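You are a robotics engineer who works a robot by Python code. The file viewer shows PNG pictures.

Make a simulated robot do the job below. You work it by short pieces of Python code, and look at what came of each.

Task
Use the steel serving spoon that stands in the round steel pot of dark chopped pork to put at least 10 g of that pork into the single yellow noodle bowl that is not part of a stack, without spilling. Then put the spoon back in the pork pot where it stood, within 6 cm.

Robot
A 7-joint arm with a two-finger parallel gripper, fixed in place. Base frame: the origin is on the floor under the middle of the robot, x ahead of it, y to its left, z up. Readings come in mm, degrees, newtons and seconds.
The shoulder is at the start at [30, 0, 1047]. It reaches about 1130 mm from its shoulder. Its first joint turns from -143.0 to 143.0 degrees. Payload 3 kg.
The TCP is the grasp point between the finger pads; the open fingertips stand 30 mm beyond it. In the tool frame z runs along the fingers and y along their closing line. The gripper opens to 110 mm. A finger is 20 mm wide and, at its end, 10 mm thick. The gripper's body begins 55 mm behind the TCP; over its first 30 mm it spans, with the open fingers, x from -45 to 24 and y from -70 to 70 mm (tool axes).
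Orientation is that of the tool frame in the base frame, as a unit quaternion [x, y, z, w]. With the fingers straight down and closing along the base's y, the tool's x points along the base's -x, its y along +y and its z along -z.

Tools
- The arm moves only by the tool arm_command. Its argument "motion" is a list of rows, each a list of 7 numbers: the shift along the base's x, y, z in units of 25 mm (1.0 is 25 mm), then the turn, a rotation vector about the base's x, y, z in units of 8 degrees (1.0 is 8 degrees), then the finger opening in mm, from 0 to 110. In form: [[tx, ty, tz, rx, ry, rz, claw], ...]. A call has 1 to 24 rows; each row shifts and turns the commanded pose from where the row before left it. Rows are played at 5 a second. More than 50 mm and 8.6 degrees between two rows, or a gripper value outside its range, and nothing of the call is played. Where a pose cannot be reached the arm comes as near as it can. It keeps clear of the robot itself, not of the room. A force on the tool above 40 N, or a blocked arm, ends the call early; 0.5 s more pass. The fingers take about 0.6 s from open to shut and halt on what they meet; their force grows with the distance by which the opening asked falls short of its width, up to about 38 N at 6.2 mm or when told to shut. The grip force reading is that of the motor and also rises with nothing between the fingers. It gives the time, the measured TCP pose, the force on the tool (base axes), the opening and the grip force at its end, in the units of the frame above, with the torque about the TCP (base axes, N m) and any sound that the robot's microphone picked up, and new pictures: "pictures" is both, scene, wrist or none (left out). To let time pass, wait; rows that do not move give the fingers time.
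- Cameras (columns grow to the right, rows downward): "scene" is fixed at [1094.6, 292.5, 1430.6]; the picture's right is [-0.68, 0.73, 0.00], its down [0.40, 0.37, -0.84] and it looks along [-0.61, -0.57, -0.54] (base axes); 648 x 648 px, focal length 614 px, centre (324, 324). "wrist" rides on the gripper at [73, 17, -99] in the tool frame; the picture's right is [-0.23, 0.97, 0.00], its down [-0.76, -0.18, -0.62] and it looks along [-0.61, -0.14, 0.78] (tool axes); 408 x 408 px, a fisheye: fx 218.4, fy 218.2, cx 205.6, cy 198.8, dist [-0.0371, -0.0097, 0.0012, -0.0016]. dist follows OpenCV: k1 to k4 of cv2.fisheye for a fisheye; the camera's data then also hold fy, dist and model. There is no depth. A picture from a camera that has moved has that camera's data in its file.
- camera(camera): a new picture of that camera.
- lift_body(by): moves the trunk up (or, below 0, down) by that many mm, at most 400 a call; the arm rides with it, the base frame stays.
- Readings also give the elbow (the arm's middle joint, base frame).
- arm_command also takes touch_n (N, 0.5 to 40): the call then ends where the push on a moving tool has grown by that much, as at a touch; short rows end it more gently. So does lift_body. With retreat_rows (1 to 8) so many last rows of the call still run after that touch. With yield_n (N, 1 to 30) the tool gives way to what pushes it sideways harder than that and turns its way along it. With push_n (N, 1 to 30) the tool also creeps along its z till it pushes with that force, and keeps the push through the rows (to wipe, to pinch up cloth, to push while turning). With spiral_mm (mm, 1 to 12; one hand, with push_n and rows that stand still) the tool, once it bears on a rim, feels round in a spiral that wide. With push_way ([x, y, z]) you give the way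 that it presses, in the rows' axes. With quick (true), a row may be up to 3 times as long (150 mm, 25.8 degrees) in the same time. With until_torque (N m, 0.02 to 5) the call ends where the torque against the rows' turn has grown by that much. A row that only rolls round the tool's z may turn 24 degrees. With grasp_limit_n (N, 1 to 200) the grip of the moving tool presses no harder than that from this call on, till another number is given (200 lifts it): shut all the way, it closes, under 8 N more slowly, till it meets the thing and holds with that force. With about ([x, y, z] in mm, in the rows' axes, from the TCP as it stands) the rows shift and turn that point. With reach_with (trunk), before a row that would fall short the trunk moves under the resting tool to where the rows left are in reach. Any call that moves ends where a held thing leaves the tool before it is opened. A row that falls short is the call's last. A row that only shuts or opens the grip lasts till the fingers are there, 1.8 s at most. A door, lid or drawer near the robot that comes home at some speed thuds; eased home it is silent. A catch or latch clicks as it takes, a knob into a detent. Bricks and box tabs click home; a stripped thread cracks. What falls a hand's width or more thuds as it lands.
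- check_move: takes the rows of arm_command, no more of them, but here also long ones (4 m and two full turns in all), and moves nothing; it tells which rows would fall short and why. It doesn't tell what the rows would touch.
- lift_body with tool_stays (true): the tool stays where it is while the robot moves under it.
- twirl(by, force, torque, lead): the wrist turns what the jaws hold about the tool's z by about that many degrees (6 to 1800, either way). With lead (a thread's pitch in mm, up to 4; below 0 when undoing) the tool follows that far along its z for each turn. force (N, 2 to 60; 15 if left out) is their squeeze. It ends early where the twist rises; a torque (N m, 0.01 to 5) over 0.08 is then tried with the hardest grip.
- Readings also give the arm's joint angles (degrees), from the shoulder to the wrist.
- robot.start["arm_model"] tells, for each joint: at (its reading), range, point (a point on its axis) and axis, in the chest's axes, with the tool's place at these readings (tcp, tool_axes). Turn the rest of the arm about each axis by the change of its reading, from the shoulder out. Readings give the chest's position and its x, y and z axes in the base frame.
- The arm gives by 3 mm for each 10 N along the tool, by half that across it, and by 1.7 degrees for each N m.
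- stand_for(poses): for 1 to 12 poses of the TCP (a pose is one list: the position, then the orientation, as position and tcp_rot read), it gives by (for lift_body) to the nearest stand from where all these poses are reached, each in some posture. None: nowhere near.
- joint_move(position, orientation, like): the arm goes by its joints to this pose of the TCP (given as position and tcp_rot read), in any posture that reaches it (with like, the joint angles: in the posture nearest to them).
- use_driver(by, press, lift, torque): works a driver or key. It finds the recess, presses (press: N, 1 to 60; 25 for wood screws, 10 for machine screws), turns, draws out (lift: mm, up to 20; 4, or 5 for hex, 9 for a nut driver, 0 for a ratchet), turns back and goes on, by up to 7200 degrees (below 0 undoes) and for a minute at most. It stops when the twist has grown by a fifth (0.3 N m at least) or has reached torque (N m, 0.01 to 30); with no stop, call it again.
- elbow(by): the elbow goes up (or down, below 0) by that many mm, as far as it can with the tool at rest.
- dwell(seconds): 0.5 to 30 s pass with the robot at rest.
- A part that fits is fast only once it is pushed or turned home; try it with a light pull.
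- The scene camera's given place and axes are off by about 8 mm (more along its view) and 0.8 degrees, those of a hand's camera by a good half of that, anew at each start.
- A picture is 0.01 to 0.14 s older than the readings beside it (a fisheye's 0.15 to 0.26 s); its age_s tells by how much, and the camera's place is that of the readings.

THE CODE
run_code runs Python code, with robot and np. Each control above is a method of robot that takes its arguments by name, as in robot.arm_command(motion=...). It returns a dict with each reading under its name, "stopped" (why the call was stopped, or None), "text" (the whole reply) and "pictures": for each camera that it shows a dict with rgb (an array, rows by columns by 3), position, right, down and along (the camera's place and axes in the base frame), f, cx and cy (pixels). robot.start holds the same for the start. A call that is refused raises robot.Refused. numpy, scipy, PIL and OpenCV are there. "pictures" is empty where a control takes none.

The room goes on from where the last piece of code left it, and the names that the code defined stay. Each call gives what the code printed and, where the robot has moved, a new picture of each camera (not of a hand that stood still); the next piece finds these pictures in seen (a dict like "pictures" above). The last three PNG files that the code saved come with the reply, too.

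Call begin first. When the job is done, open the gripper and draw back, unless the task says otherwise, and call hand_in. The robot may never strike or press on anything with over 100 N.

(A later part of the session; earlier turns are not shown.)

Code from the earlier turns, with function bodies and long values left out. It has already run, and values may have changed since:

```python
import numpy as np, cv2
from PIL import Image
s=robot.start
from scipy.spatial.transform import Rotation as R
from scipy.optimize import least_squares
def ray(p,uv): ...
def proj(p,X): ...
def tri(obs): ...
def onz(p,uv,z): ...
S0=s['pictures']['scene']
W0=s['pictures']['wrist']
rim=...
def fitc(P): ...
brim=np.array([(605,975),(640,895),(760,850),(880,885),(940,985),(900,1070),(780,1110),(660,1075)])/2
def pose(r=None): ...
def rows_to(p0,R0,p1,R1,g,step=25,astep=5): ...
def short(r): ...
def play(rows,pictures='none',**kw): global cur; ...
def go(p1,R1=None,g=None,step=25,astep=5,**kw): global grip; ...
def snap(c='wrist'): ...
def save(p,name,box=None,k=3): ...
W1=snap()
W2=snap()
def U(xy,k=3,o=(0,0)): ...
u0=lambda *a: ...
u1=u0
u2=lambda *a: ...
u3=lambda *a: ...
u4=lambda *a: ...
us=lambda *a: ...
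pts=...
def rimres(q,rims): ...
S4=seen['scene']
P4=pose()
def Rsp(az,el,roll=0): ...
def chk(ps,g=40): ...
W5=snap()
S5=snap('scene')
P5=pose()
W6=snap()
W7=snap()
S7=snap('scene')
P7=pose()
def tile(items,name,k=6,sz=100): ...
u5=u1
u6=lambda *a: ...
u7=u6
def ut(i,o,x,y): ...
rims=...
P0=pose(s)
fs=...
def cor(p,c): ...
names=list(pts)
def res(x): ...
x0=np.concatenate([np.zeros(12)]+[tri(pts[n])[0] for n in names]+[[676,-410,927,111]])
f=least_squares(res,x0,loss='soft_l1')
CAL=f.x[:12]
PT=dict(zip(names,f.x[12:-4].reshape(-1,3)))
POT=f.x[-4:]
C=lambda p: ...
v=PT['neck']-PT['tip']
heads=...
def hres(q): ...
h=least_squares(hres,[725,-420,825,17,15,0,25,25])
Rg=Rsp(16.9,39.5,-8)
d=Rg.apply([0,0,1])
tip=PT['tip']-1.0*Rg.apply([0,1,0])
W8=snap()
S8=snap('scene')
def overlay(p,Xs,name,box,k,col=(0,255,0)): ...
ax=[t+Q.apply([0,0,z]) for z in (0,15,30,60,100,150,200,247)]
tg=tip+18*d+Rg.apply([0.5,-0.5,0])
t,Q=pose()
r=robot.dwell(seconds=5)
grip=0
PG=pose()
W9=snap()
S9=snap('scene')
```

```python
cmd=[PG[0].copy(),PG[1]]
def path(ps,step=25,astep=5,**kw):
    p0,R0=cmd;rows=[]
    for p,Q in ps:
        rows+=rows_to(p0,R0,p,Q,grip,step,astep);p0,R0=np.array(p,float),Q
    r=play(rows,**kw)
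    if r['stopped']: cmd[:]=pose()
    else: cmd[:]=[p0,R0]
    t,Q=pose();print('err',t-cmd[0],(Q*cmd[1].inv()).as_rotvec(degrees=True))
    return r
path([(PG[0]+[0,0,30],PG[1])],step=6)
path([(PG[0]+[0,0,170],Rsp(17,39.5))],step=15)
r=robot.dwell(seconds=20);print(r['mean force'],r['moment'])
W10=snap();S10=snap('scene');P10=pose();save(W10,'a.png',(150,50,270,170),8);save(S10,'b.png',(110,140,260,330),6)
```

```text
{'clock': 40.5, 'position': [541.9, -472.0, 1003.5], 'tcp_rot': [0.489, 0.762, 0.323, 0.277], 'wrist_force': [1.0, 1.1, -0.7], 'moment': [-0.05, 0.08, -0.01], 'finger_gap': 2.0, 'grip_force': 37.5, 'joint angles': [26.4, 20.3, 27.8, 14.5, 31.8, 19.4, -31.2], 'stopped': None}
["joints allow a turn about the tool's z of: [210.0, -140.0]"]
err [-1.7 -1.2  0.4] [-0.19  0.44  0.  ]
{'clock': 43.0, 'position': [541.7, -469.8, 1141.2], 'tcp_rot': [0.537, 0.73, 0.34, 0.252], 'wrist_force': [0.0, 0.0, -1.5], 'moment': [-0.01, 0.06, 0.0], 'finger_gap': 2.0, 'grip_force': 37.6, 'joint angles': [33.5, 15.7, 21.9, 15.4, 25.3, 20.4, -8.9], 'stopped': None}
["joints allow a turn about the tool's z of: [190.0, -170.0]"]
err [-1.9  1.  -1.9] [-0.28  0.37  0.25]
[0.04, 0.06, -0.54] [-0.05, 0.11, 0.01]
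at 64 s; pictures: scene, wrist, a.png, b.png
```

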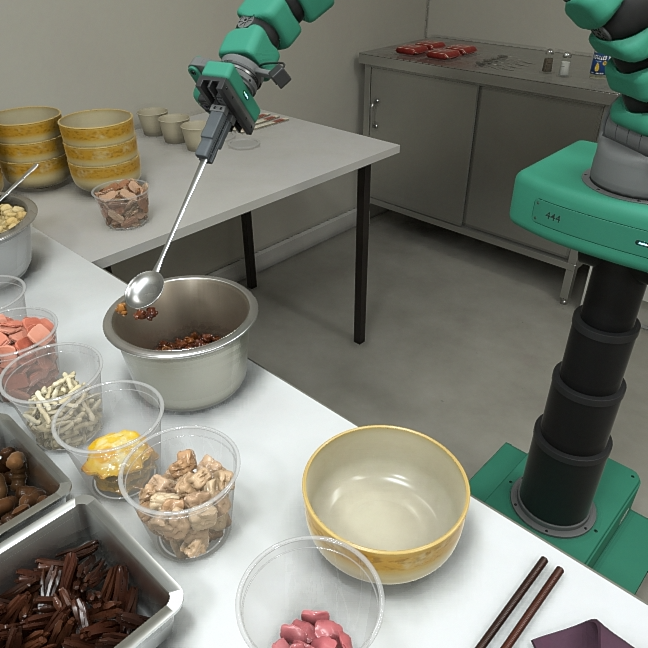

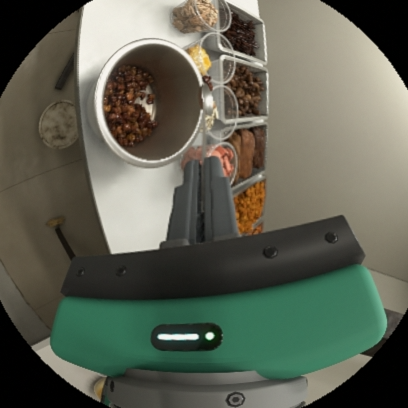

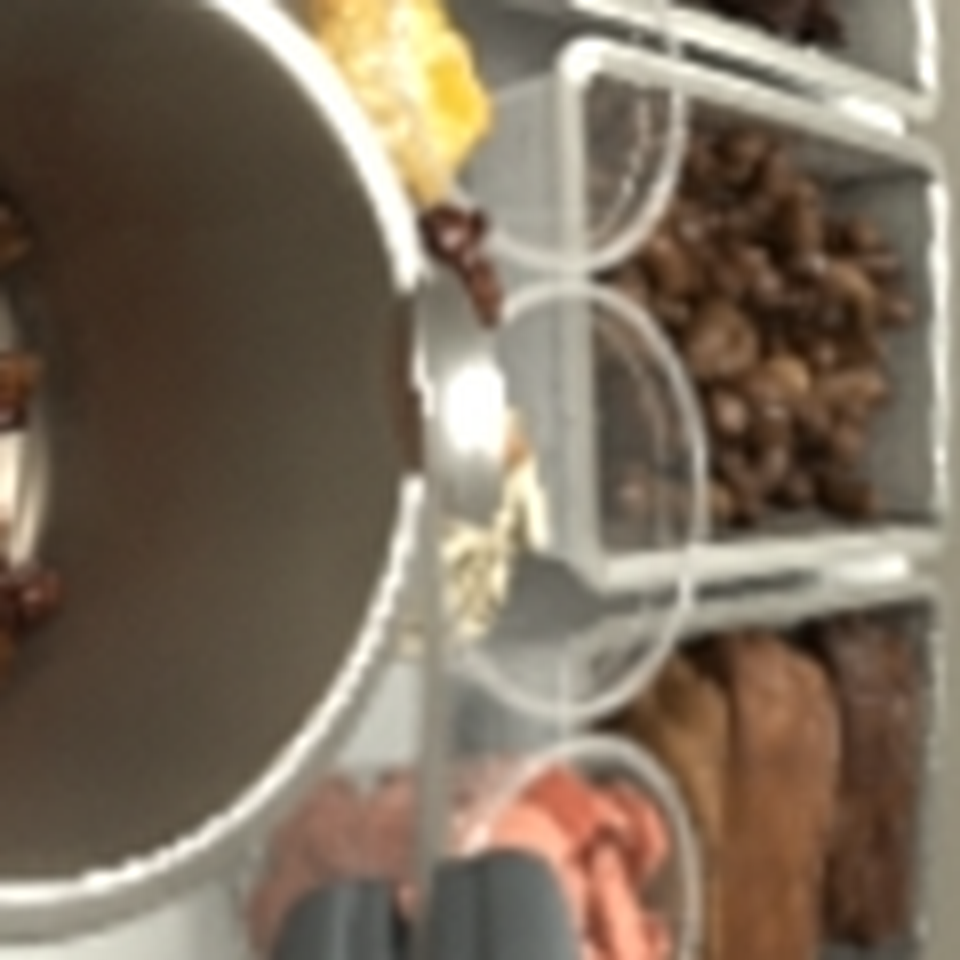

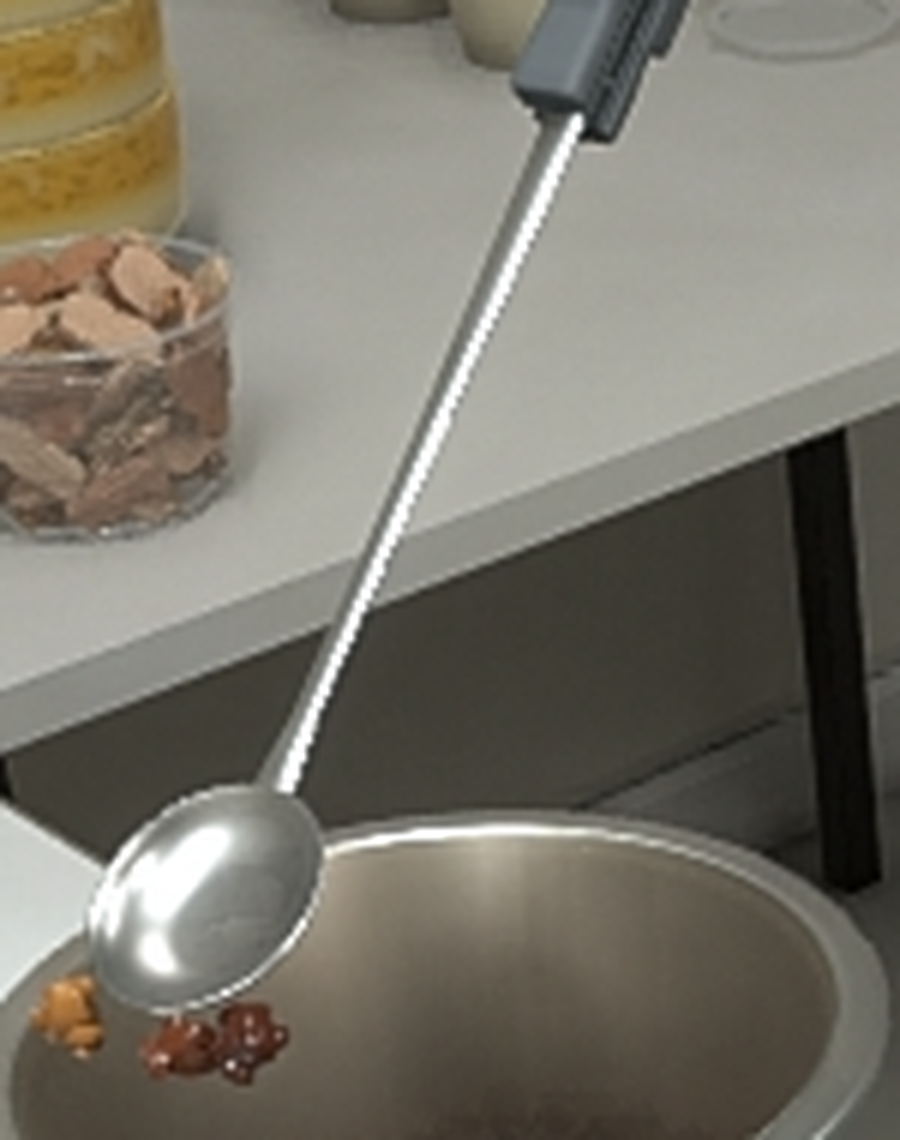

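```python
HC=np.array([0,7,245.])
def tcp_for(Xw,Q,l=None): return np.array(Xw,float)-Q.apply(HC if l is None else l)
Q=Rsp(17,39.5)
path([(tcp_for([660,-412,975],Q),Q)],step=6)
W11=snap();S11=snap('scene');P11=pose()
Q=Rsp(17,15)
path([(tcp_for([660,-412,975],Rsp(17,e)),Rsp(17,e)) for e in (35,30,25,20,15)],step=10,astep=2.5)
W12=snap();S12=snap('scene');P12=pose()
tile([(S10,100,245),(S11,130,235),(S12,130,235),(W12,160,50)],'a.png')
tile([(W10,160,50),(W11,160,50)],'b.png')
```

```text
{'clock': 67.0, 'position': [474.0, -467.6, 1124.1], 'tcp_rot': [0.537, 0.729, 0.339, 0.254], 'wrist_force': [-0.7, -0.3, -0.5], 'moment': [-0.01, 0.08, 0.0], 'finger_gap': 2.5, 'grip_force': 38.4, 'joint angles': [39.3, 13.9, 24.5, 18.3, 19.0, 19.2, -14.0], 'stopped': None}
["joints allow a turn about the tool's z of: [200.0, -160.0]"]
err [-0.95  0.97 -1.34] [-0.45  0.24  0.08]
{'clock': 71.3, 'position': [430.4, -482.5, 1030.9], 'tcp_rot': [0.474, 0.641, 0.485, 0.36], 'wrist_force': [-0.9, 0.0, -1.1], 'moment': [-0.02, 0.06, 0.03], 'finger_gap': 2.5, 'grip_force': 37.9, 'joint angles': [44.8, 20.0, 29.4, 18.0, 43.1, 25.1, -46.6], 'stopped': None}
["joints allow a turn about the tool's z of: [230.0, -130.0]"]
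err [-1.56 -0.78 -0.75] [-0.3   0.64 -0.04]
at 72 s; pictures: scene, wrist, a.png, b.png
```

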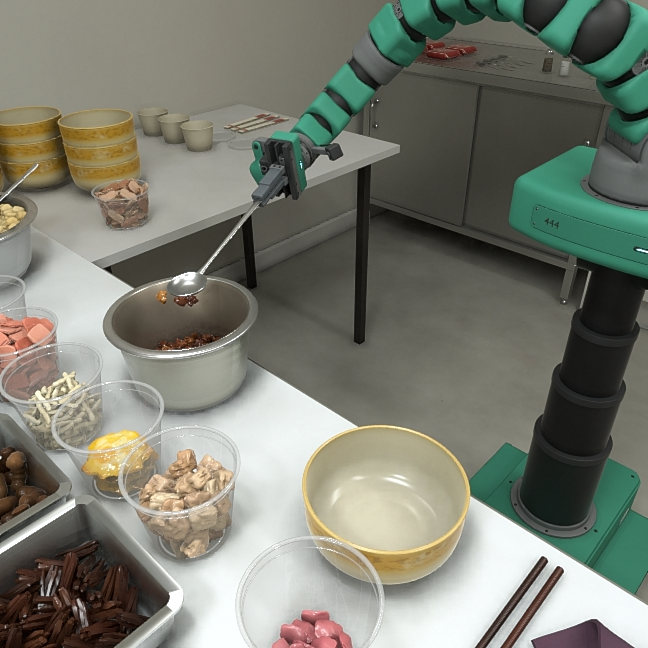

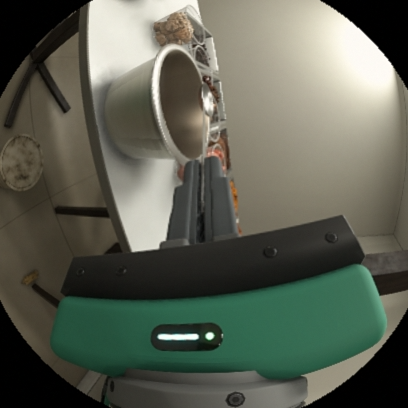

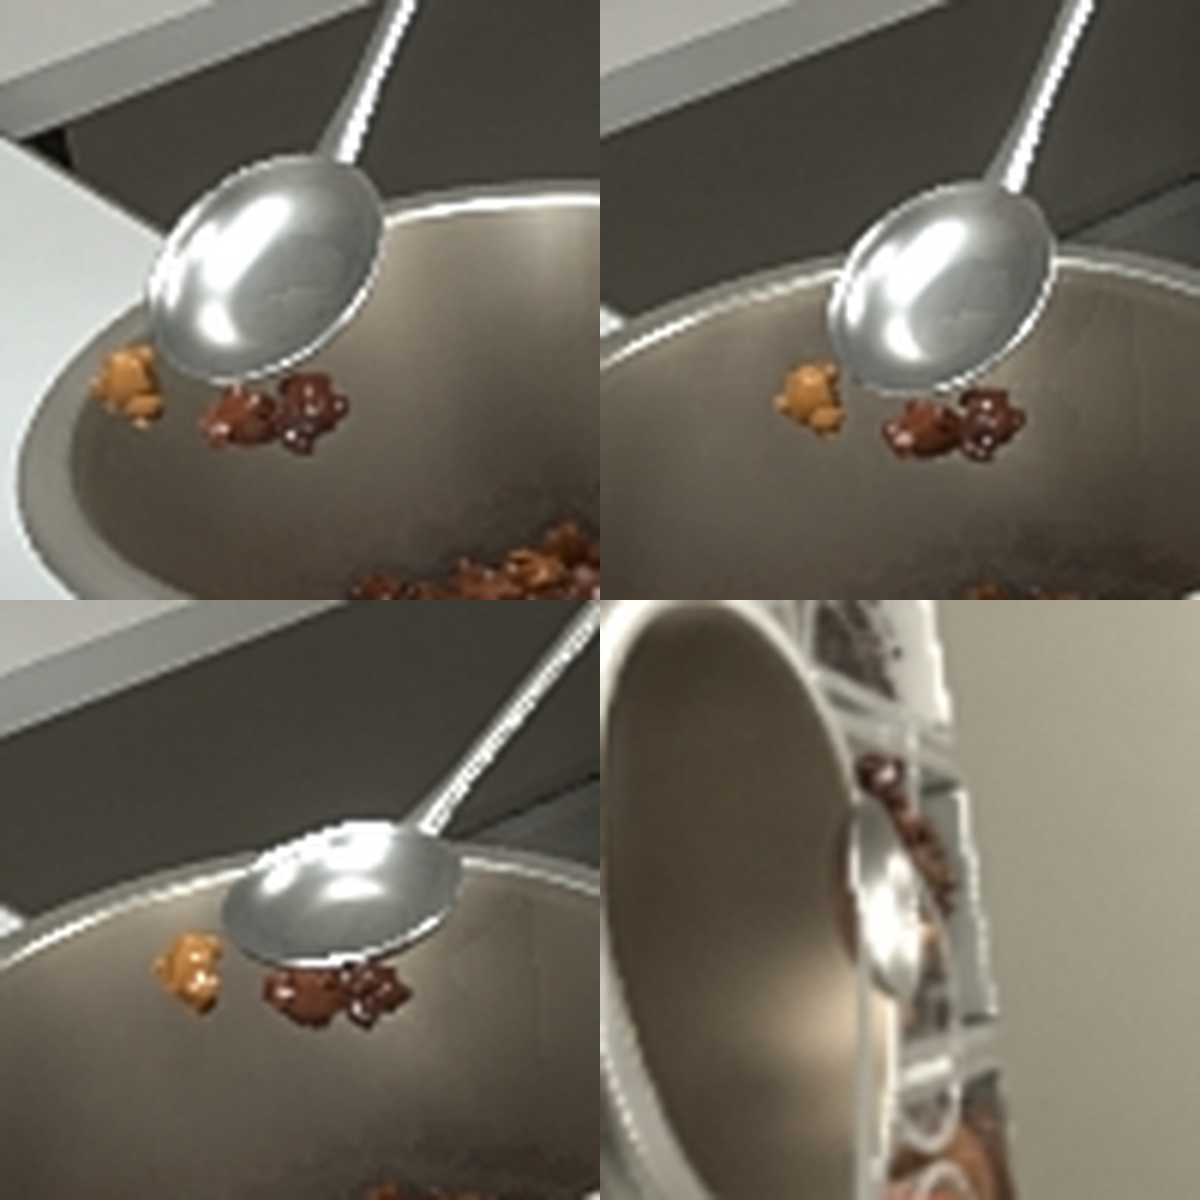

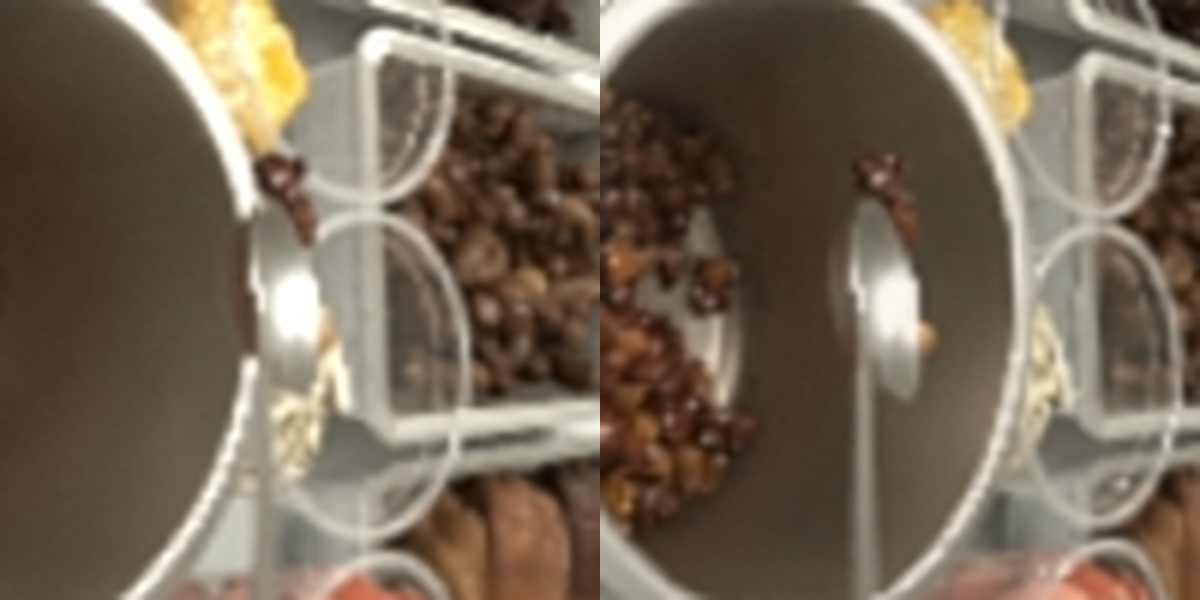

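```python
H2=[(S10,P10,[ut(0,(100,245),*a) for a in [(146,305),(165,235),(215,180),(290,153),(350,168),(385,225),(365,300),(310,360),(235,385),(170,362)]]),
(S11,P11,[ut(1,(130,235),*a) for a in [(828,320),(845,255),(895,205),(970,181),(1025,195),(1056,250),(1040,315),(985,372),(910,395),(850,372)]]),
(S12,P12,[ut(2,(130,235),*a) for a in [(222,918),(245,872),(300,838),(375,821),(440,836),(464,875),(440,925),(380,958),(300,968),(245,953)]])]
H2w=[(W11,P11,[ut(1,(160,50),*a) for a in [(866,198),(852,235),(852,280),(880,365),(907,400),(921,360),(918,290),(895,220)]])]
def hres2(q):
    L=R.from_euler('xz',[q[3],q[4]],degrees=True);out=[]
    th=np.linspace(0,2*np.pi,720);E=q[:3]+L.apply(np.stack([q[5]*np.cos(th),0*th,q[6]*np.sin(th)],1))
    for p,(t,Q),uvs in H2+H2w:
        pr=proj(C(p),t+Q.apply(E)).astype(np.float32)
        for uv in uvs:
            dd=np.linalg.norm(pr-uv,axis=1);i=dd.argmin()
            prr=proj(C(p),t+Q.apply(E[[i-1,i,(i+1)%720]]));tt=prr[2]-prr[0];tt/=np.linalg.norm(tt)
            w=uv-prr[1];out.append(tt[0]*w[1]-tt[1]*w[0])
    return np.array(out)
h=least_squares(hres2,[0,7,245,-13,0,29,32],diff_step=1e-3);print(h.x,h.fun.std())
# bowl
br=[(S0,list(U(a,2) for a in brim*2)),(W1,[u1(*a) for a in [(1107,340),(1118,270),(1150,215),(1180,208),(1120,400),(1165,445),(1205,438)]]),(W0,[u0(*a) for a in [(838,640),(848,595),(880,555),(990,508),(1040,535),(1068,580)]])]
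b=least_squares(rimres,[690,10,900,95],args=([(C(p),u) for p,u in br],));print(b.x,b.fun.std());BOWL=b.x
for z in (795,800,805,810):
    print(z,onz(C(S0),(250,360),z),onz(C(S0),(640,600),z),onz(C(W0),(200,155),z),onz(C(W1),u1(900,135),z),onz(C(W6),u6(525,600),z),onz(C(W7),u7(305,400),z))
```

```text
[  1.02   5.11 245.02 -11.42  -2.86  28.83  31.52] 0.6695948099040453
[696.53  -0.31 888.17  93.8 ] 2.2452332401263866
795 [ 574.77 -383.58  795.  ] [567.57 260.5  795.  ] [ 578.54 -223.51  795.  ] [ 581.3  -195.27  795.  ] [ 583.6  -569.75  795.  ] [ 580.82 -426.03  795.  ]
800 [ 578.81 -378.32  800.  ] [571.67 260.65 800.  ] [ 576.06 -222.8   800.  ] [ 581.3 -197.5  800. ] [ 582.13 -567.84  800.  ] [ 577.84 -426.26  800.  ]
805 [ 582.84 -373.06  805.  ] [575.76 260.81 805.  ] [ 573.57 -222.08  805.  ] [ 581.3  -199.73  805.  ] [ 580.66 -565.94  805.  ] [ 574.86 -426.49  805.  ]
810 [ 586.88 -367.8   810.  ] [579.86 260.97 810.  ] [ 571.09 -221.37  810.  ] [ 581.3  -201.96  810.  ] [ 579.18 -564.03  810.  ] [ 571.89 -426.72  810.  ]
at 72 s; pictures: none, as the robot has not moved
```

```python
import time
HC=np.array([1,5,245.]);HF=np.array([1,11.5,276.]);AZ=17
PC=np.array([675.1,-409.1])
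def weigh(n=40,sec=0.5):
    F=[];M=[]
    for i in range(n):
        r=robot.dwell(seconds=sec);F.append(r['mean force']);M.append(r['moment'])
    F=np.array(F);M=np.array(M);t,Q=pose(r)
    arm=Q.apply(HC);ax=np.cross(arm,[0,0,-1.]);L=np.linalg.norm(ax);m=M@(ax/L)/(L/1000)/9.81*1000
    print('Fz g %.1f +- %.1f ; by moment at head g %.1f +- %.1f'%(-F[:,2].mean()/9.81*1000,F[:,2].std()/np.sqrt(n)/9.81*1000,m.mean(),m.std()/np.sqrt(n)),F.mean(0),M.mean(0)*1000)
t0=time.time();weigh(60);print(time.time()-t0)
def sp(sf,zf,e,lat=0,az=None,roll=0):
    az=AZ if az is None else az
    a=np.radians(az);X=np.array([*(PC+sf*np.array([np.cos(a),np.sin(a)])+lat*np.array([-np.sin(a),np.cos(a)])),zf])
    Q=Rsp(az,e,roll);return tcp_for(X,Q,HF),Q
def clear(t,Q):
    th=np.linspace(0,2*np.pi,720);rimP=np.stack([PC[0]+101*np.cos(th),PC[1]+101*np.sin(th),928+0*th],1)
    l=Q.inv().apply(rimP-t);zc=np.clip(l[:,2],30,214);xc=np.clip(l[:,0],-6,6)
    dd=np.sqrt((l[:,0]-xc)**2+l[:,1]**2+(l[:,2]-zc)**2);i=dd.argmin()
    E=t+Q.apply(HC+R.from_euler('x',-12,degrees=True).apply(np.stack([29*np.cos(th),0*th,32*np.sin(th)],1)))
    w=(83+(E[:,2]-810)*16/118-np.hypot(E[:,0]-PC[0],E[:,1]-PC[1]))
    return round(-np.sign(l[i,1])*dd[i],1),round(w.min(),1),round(E[:,2].min(),1)
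plan=[(0,940,40),(-25,910,60),(-42,865,66),(-32,840,66),(-18,820,64),(0,815,59),(20,813,53),(40,813,48),(58,814,43),(66,822,40),(72,850,32),(74,890,22),(70,930,14),(40,960,12)]
for a in plan: print(a,clear(*sp(*a)),sp(*a)[0])
chk([sp(*a) for a in plan],0)
```

```text
Fz g 49.2 +- 2.7 ; by moment at head g 43.8 +- 1.1 [-0.03  0.03 -0.48] [-34.    96.17   2.  ]
47.85680389404297
(0, 940, 40) (np.float64(62.4), np.float64(48.5), np.float64(939.9)) [ 466.13 -474.03 1108.6 ]
(-25, 910, 60) (np.float64(45.8), np.float64(35.4), np.float64(909.8)) [ 509.99 -460.62 1143.27]
(-42, 865, 66) (np.float64(16.5), np.float64(18.1), np.float64(864.8)) [ 517.83 -458.23 1112.46]
(-32, 840, 66) (np.float64(15.5), np.float64(24.7), np.float64(839.8)) [ 527.39 -455.31 1087.46]
(-18, 820, 64) (np.float64(15.5), np.float64(34.0), np.float64(819.8)) [ 532.59 -453.72 1063.03]
(0, 815, 59) (np.float64(16.6), np.float64(46.6), np.float64(814.8)) [ 530.03 -454.5  1045.66]
(20, 813, 53) (np.float64(15.7), np.float64(57.0), np.float64(812.9)) [ 526.89 -455.46 1026.5 ]
(40, 813, 48) (np.float64(16.1), np.float64(43.1), np.float64(812.9)) [ 528.86 -454.86 1010.41]
(58, 814, 43) (np.float64(13.4), np.float64(25.2), np.float64(813.9)) [ 530.32 -454.41  993.82]
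(66, 822, 40) (np.float64(14.5), np.float64(18.3), np.float64(821.9)) [ 529.25 -454.74  990.6 ]
(72, 850, 32) (np.float64(13.9), np.float64(16.1), np.float64(850.0)) [ 514.58 -459.22  986.51]
(74, 890, 22) (np.float64(18.7), np.float64(19.5), np.float64(890.0)) [ 497.32 -464.5   982.73]
(70, 930, 14) (np.float64(31.7), np.float64(29.0), np.float64(930.1)) [ 483.57 -468.7   985.61]
(40, 960, 12) (np.float64(49.1), np.float64(63.0), np.float64(960.1)) [ 453.19 -477.99 1006.13]
every row is in reach
at 103 s; pictures: scene, wrist
```

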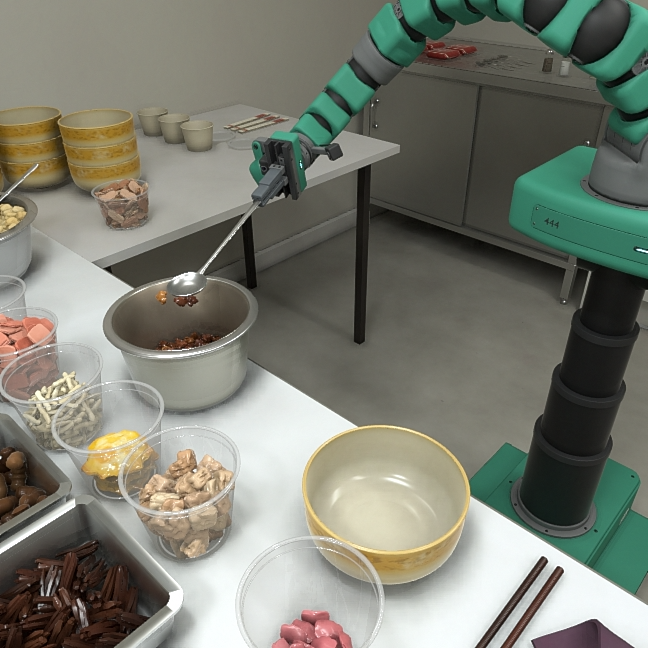

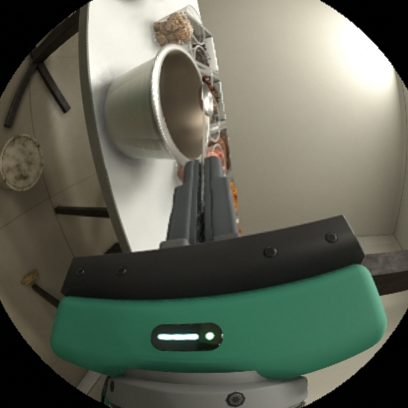

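```python
path([sp(10,960,25),sp(0,940,40),sp(-25,910,60),sp(-42,872,66)],step=10,astep=3)
Wa=snap();save(Wa,'a.png',(130,20,290,180),7)
```

```text
{'clock': 107.3, 'position': [519.1, -459.6, 1120.0], 'tcp_rot': [0.581, 0.788, 0.164, 0.121], 'wrist_force': [-1.4, 0.6, -0.3], 'moment': [-0.02, 0.04, 0.0], 'finger_gap': 2.1, 'grip_force': 38.3, 'joint angles': [56.1, 15.4, -3.2, 16.0, 29.6, 21.2, 9.6], 'stopped': None}
["joints allow a turn about the tool's z of: [160.0, -180.0]"]
err [ 1.27 -1.37  0.54] [-0.15  0.46  0.2 ]
at 108 s; pictures: scene, wrist, a.png
```

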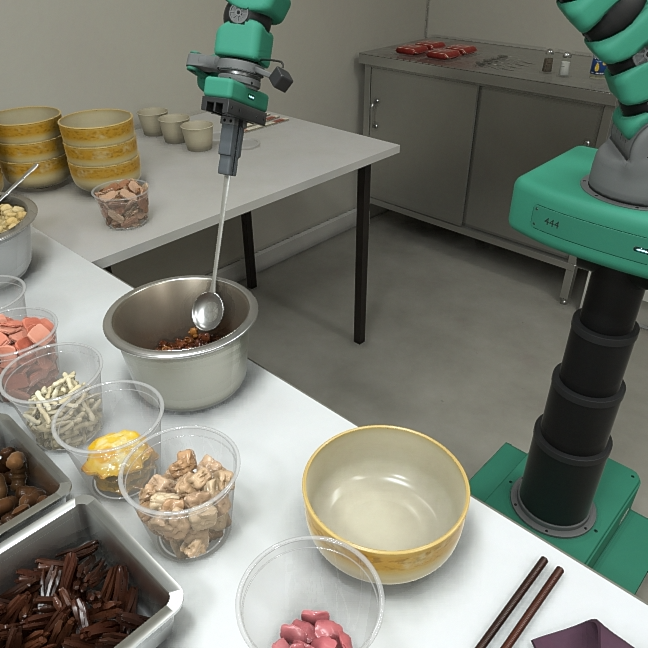

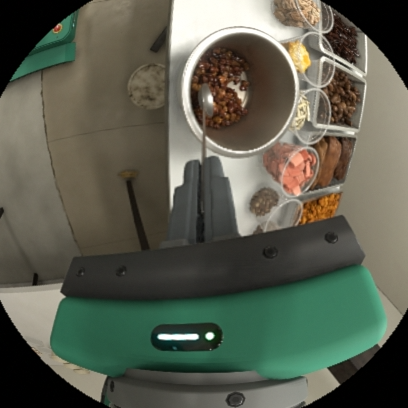

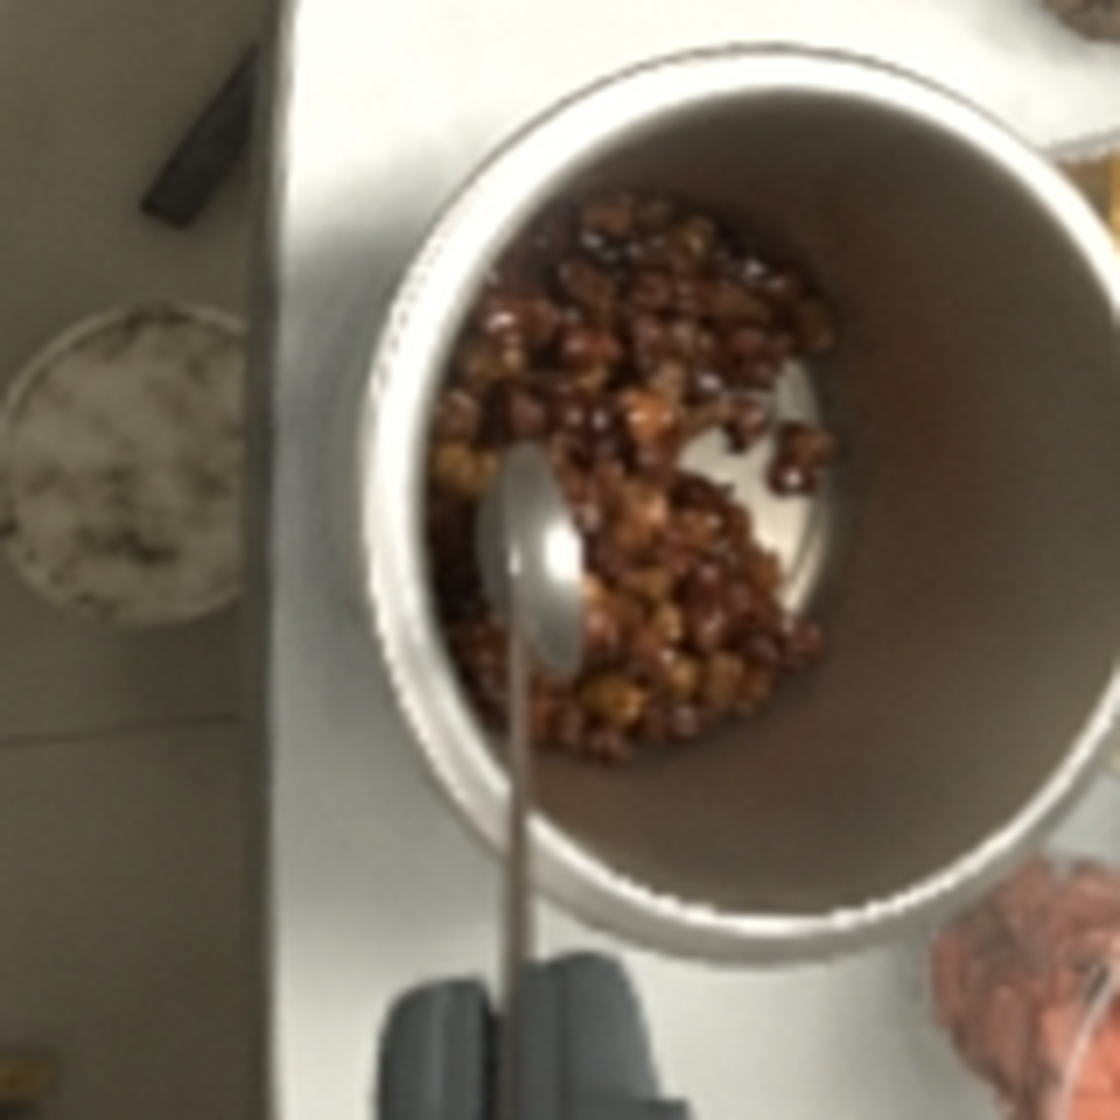

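```python
def where():
    t,Q=pose();X=t+Q.apply(HF);a=np.radians(AZ);v=X[:2]-PC;dz=Q.apply([0,0,1])
    print('front s %.1f lat %.1f z %.1f el %.1f'%(v@[np.cos(a),np.sin(a)],v@[-np.sin(a),np.cos(a)],X[2],np.degrees(np.arcsin(-dz[2]))),'clear',[float(c) for c in clear(t,Q)])
for a in [(-38,852,66),(-32,838,66),(-24,826,65),(-14,819,63)]:
    r=path([sp(*a)],step=3,astep=1,touch_n=5);where()
    if r['stopped']: break
Wa=snap();save(Wa,'a.png',(130,20,290,180),7)
```

```text
{'clock': 109.7, 'position': [520.6, -457.4, 1098.3], 'tcp_rot': [0.58, 0.788, 0.167, 0.123], 'wrist_force': [1.1, 0.0, -0.4], 'moment': [0.04, -0.06, 0.04], 'finger_gap': 2.4, 'grip_force': 37.6, 'joint angles': [55.3, 15.8, -2.7, 16.5, 30.0, 20.2, 8.1], 'stopped': None}
["joints allow a turn about the tool's z of: [160.0, -180.0]"]
err [-1.05 -0.34 -1.16] [-0.03  0.06  0.29]
front s -39.4 lat 0.6 z 850.7 el 66.1 clear [13.3, 18.8, 850.5]
{'clock': 111.4, 'position': [525.6, -456.4, 1083.9], 'tcp_rot': [0.58, 0.787, 0.168, 0.125], 'wrist_force': [1.4, 0.9, 1.3], 'moment': [0.06, -0.26, -0.02], 'finger_gap': 2.4, 'grip_force': 38.1, 'joint angles': [54.6, 16.2, -2.5, 16.7, 30.3, 19.6, 7.5], 'stopped': None}
["joints allow a turn about the tool's z of: [160.0, -180.0]"]
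err [-1.79 -1.09 -1.56] [-0.05 -0.2   0.2 ]
front s -33.3 lat -0.6 z 836.8 el 65.8 clear [12.7, 22.8, 836.6]
{'clock': 113.0, 'position': [530.5, -453.6, 1072.7], 'tcp_rot': [0.58, 0.785, 0.174, 0.131], 'wrist_force': [1.7, -0.3, 2.1], 'moment': [-0.02, -0.51, -0.09], 'finger_gap': 2.5, 'grip_force': 37.5, 'joint angles': [53.6, 16.5, -1.8, 17.0, 31.0, 18.8, 6.1], 'stopped': None}
["joints allow a turn about the tool's z of: [160.0, -180.0]"]
err [-0.43  0.62  1.42] [-0.16 -0.22  0.03]
front s -23.6 lat -0.1 z 827.8 el 64.8 clear [15.8, 30.4, 827.6]
{'clock': 114.4, 'position': [532.0, -454.6, 1058.9], 'tcp_rot': [0.579, 0.781, 0.188, 0.139], 'wrist_force': [1.4, 0.1, -0.2], 'moment': [0.04, -0.31, -0.03], 'finger_gap': 2.5, 'grip_force': 38.3, 'joint angles': [52.6, 16.8, -0.4, 17.4, 32.0, 18.1, 3.5], 'stopped': None}
["joints allow a turn about the tool's z of: [170.0, -180.0]"]
err [-0.38 -0.82 -0.8 ] [ 0.05 -0.03 -0.1 ]
front s -14.4 lat -0.8 z 818.3 el 63.0 clear [15.4, 36.3, 818.1]
at 115 s; pictures: scene, wrist, a.png
```

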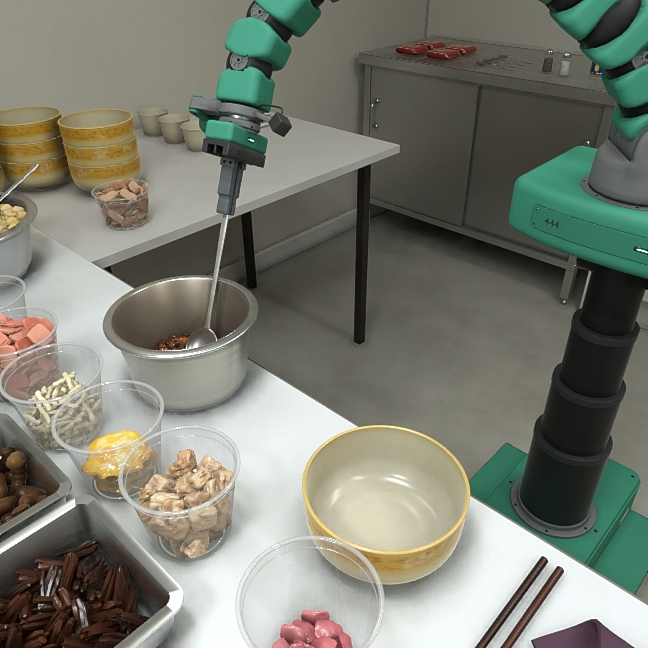

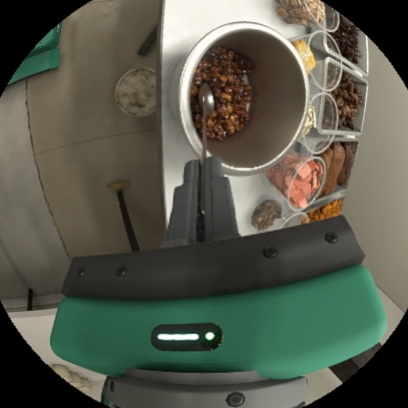

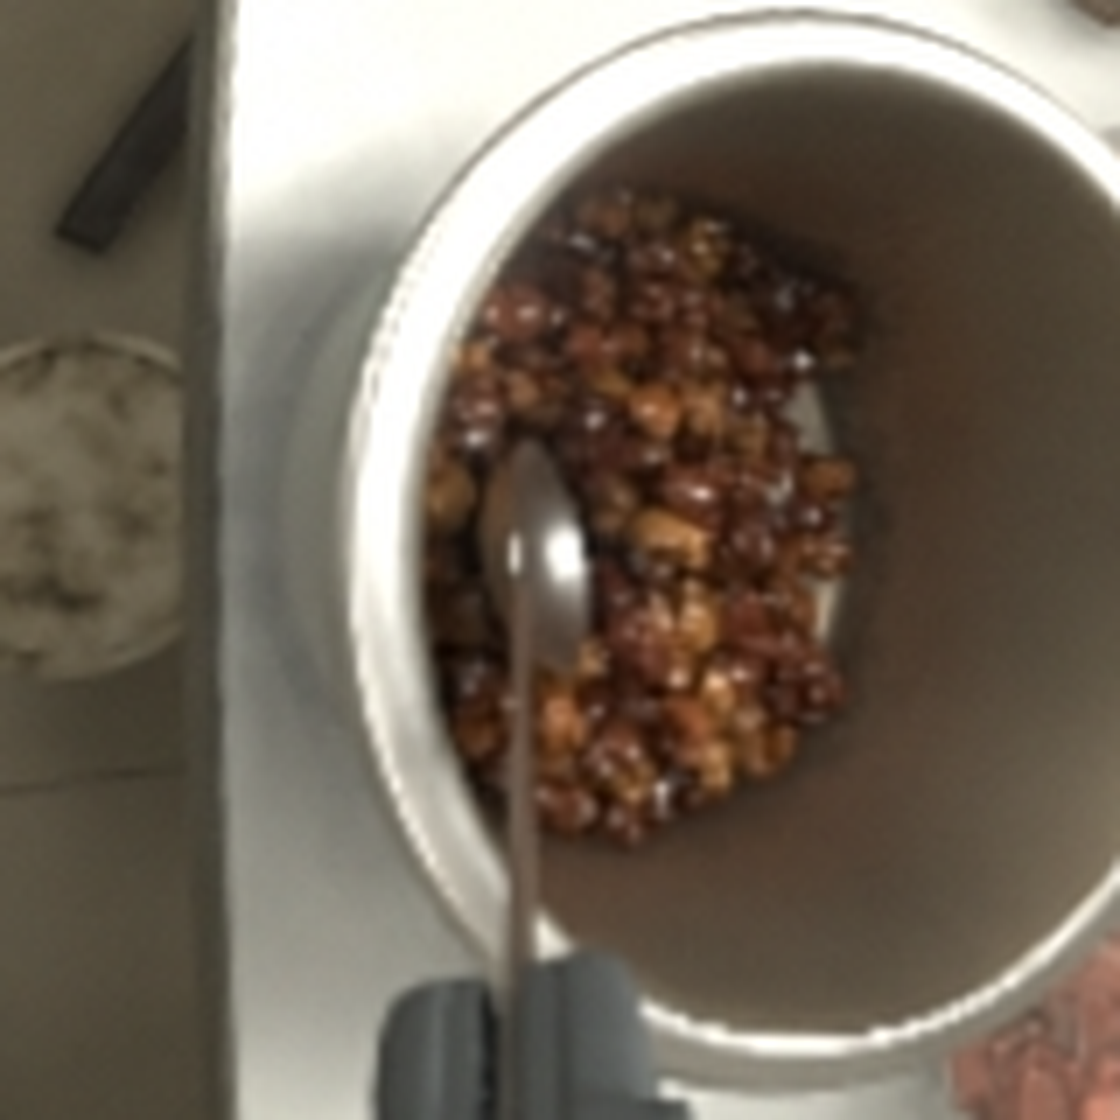

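```python
for a in [(0,815,58.5),(20,813,52.5),(38,813,47.5),(52,813,44)]:
    r=path([sp(*a)],step=2,astep=0.8,touch_n=5);where()
    if r['stopped']: break
Wa=snap();save(Wa,'a.png',(130,20,290,180),7)
```

```text
{'clock': 120.3, 'position': [525.8, -455.3, 1045.0], 'tcp_rot': [0.573, 0.775, 0.214, 0.16], 'wrist_force': [-1.6, 0.2, 1.3], 'moment': [0.06, -0.16, 0.0], 'finger_gap': 2.5, 'grip_force': 38.3, 'joint angles': [50.6, 17.0, 3.0, 18.3, 33.9, 17.0, -3.4], 'stopped': None}
["joints allow a turn about the tool's z of: [170.0, -170.0]"]
err [-2.31 -0.21  0.68] [-0.3   0.44  0.  ]
front s -4.3 lat -0.2 z 814.3 el 59.0 clear [12.6, 42.2, 814.1]
{'clock': 122.9, 'position': [522.7, -458.1, 1024.6], 'tcp_rot': [0.566, 0.762, 0.253, 0.187], 'wrist_force': [-1.7, -0.8, 1.8], 'moment': [-0.12, -0.05, -0.03], 'finger_gap': 2.5, 'grip_force': 38.1, 'joint angles': [47.7, 17.6, 8.1, 19.0, 36.2, 16.1, -12.2], 'stopped': None}
["joints allow a turn about the tool's z of: [190.0, -170.0]"]
err [-2.42 -2.1  -0.36] [-0.16  0.81 -0.18]
front s 14.0 lat -1.6 z 810.1 el 53.3 clear [10.0, 52.9, 810.0]
{'clock': 125.2, 'position': [523.0, -456.4, 1008.7], 'tcp_rot': [0.555, 0.753, 0.284, 0.211], 'wrist_force': [-1.6, -0.5, 0.4], 'moment': [-0.17, 0.09, -0.13], 'finger_gap': 2.5, 'grip_force': 38.2, 'joint angles': [44.9, 18.1, 12.4, 19.2, 38.0, 15.8, -19.7], 'stopped': None}
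["joints allow a turn about the tool's z of: [190.0, -160.0]"]
err [-2.31 -0.46 -0.02] [-0.45  0.98  0.16]
front s 32.0 lat 0.3 z 809.4 el 48.6 clear [9.6, 50.6, 809.3]
{'clock': 127.2, 'position': [524.9, -455.7, 995.1], 'tcp_rot': [0.55, 0.744, 0.305, 0.228], 'wrist_force': [-1.5, -0.6, 0.1], 'moment': [-0.1, 0.2, 0.0], 'finger_gap': 2.2, 'grip_force': 38.0, 'joint angles': [42.1, 19.1, 15.8, 19.0, 39.8, 15.9, -25.7], 'stopped': None}
["joints allow a turn about the tool's z of: [200.0, -150.0]"]
err [-2.72 -0.46 -1.35] [-0.57  1.14 -0.04]
front s 45.2 lat -0.5 z 807.2 el 45.3 clear [7.1, 37.1, 807.0]
at 128 s; pictures: scene, wrist, a.png
```

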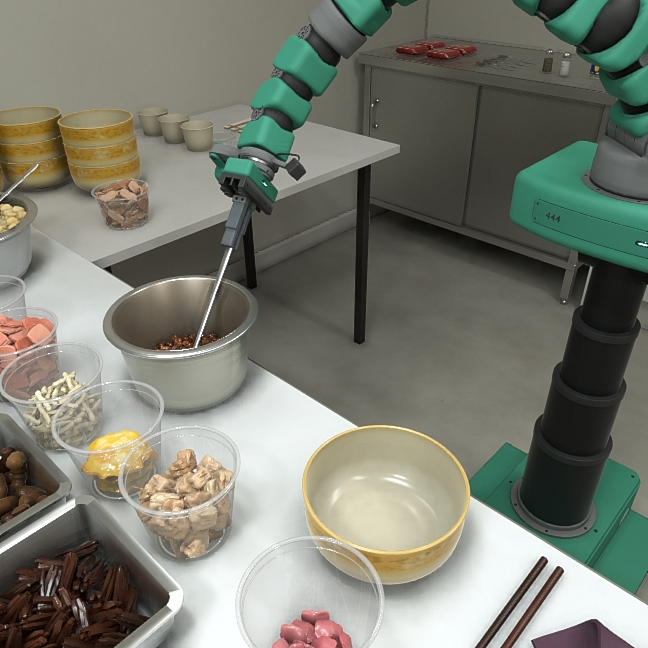

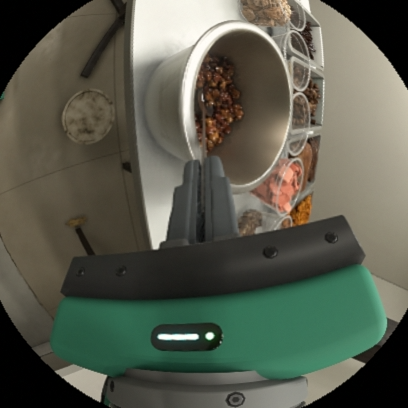

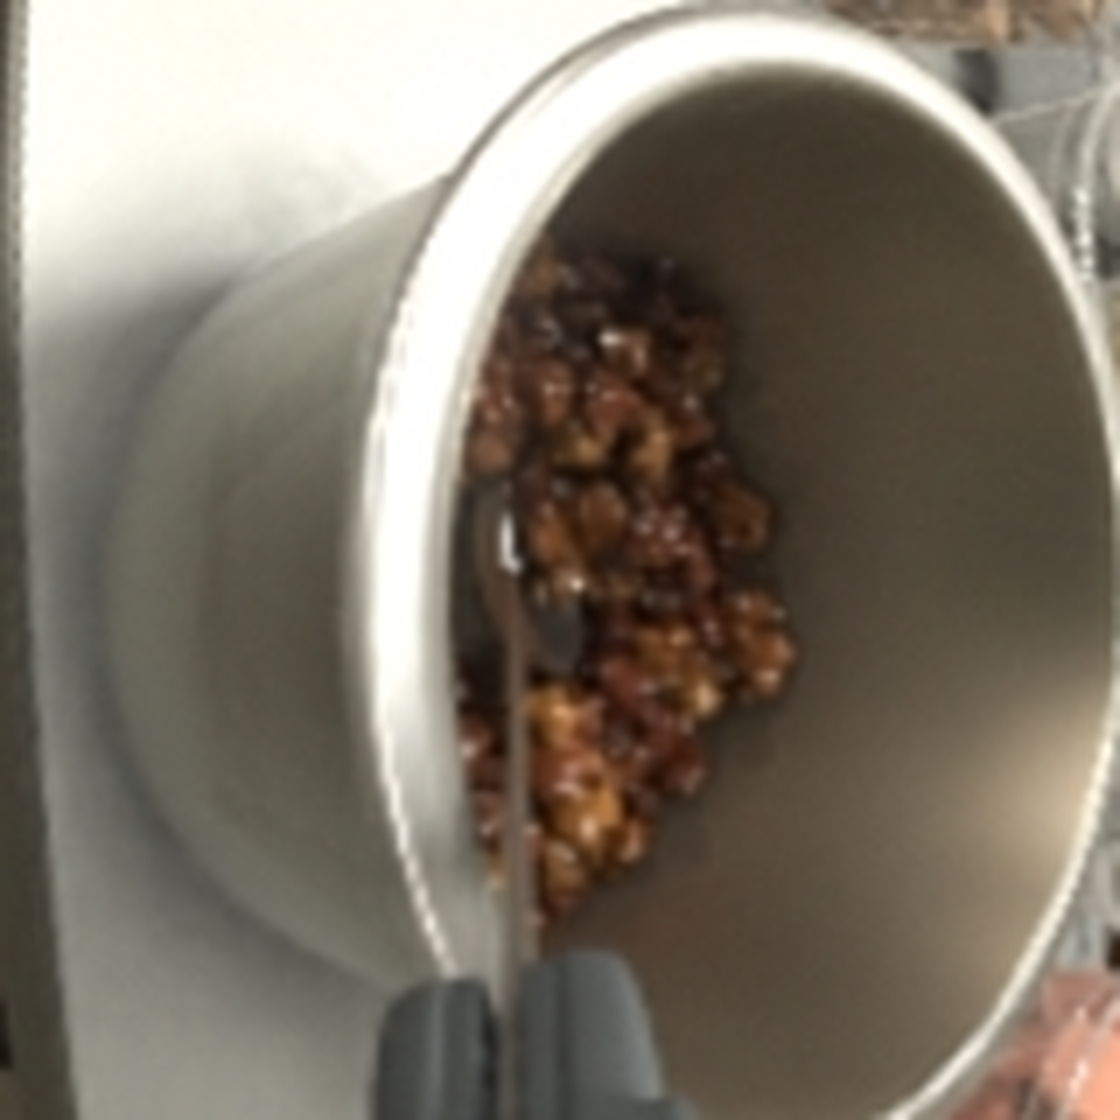

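```python
for a in [(65,818,41),(70,830,37),(73,855,30),(70,885,22),(58,915,15)]:
    r=path([sp(*a)],step=2,astep=0.8,touch_n=4);where()
    if r['stopped']: break
Wa=snap();Sa=snap('scene');save(Wa,'a.png',(150,40,270,160),8);save(Sa,'b.png',(95,255,265,385),7)
```

```text
{'clock': 132.1, 'position': [530.0, -453.5, 990.0], 'tcp_rot': [0.545, 0.735, 0.324, 0.239], 'wrist_force': [-1.3, -0.2, -0.4], 'moment': [-0.18, 0.47, -0.03], 'finger_gap': 2.2, 'grip_force': 38.3, 'joint angles': [40.1, 19.6, 17.9, 18.6, 41.2, 16.3, -28.7], 'stopped': None}
["joints allow a turn about the tool's z of: [210.0, -150.0]"]
err [-1.14  0.66 -0.39] [-0.34  1.47 -0.07]
front s 59.5 lat 1.0 z 812.0 el 42.5 clear [11.3, 23.4, 811.9]
{'clock': 133.5, 'position': [523.8, -456.4, 986.7], 'tcp_rot': [0.535, 0.726, 0.348, 0.257], 'wrist_force': [-1.9, -0.3, -2.0], 'moment': [-0.18, 0.54, 0.07], 'finger_gap': 2.6, 'grip_force': 37.7, 'joint angles': [38.8, 20.0, 20.7, 18.4, 42.2, 17.2, -33.2], 'stopped': None}
["joints allow a turn about the tool's z of: [210.0, -140.0]"]
err [-1.12 -0.34 -0.22] [-0.56  1.65  0.2 ]
front s 63.9 lat 0.7 z 822.9 el 38.7 clear [9.7, 20.5, 822.9]
{'clock': 135.9, 'position': [510.9, -461.1, 983.1], 'tcp_rot': [0.519, 0.702, 0.393, 0.291], 'wrist_force': [-0.9, -0.5, -0.9], 'moment': [-0.16, 0.47, 0.04], 'finger_gap': 2.4, 'grip_force': 38.0, 'joint angles': [36.7, 20.7, 25.3, 17.8, 44.3, 19.3, -39.9], 'stopped': None}
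["joints allow a turn about the tool's z of: [220.0, -130.0]"]
err [-0.23 -0.82  0.06] [-0.47  1.41  0.03]
front s 69.1 lat -0.7 z 848.7 el 31.5 clear [9.6, 18.8, 848.7]
{'clock': 138.7, 'position': [492.1, -467.4, 977.8], 'tcp_rot': [0.493, 0.669, 0.447, 0.332], 'wrist_force': [-0.4, 0.9, -1.7], 'moment': [-0.07, 0.22, -0.01], 'finger_gap': 2.4, 'grip_force': 38.1, 'joint angles': [34.3, 22.2, 29.9, 16.6, 47.8, 23.0, -46.5], 'stopped': None}
["joints allow a turn about the tool's z of: [230.0, -130.0]"]
err [-1.39 -1.73  0.07] [-0.29  0.28  0.09]
front s 67.6 lat -1.2 z 883.5 el 22.4 clear [11.3, 25.0, 883.5]
{'clock': 141.5, 'position': [470.9, -474.5, 974.6], 'tcp_rot': [0.472, 0.64, 0.487, 0.36], 'wrist_force': [0.1, 0.0, -1.6], 'moment': [-0.06, 0.19, 0.01], 'finger_gap': 2.4, 'grip_force': 38.0, 'joint angles': [38.2, 23.9, 29.0, 16.4, 53.8, 26.1, -51.7], 'stopped': None}
["joints allow a turn about the tool's z of: [230.0, -120.0]"]
err [-2.17 -2.59 -0.73] [-0.18  0.38  0.14]
front s 54.7 lat -1.3 z 912.3 el 15.4 clear [14.7, 41.8, 912.4]
at 143 s; pictures: scene, wrist, a.png, b.png
```

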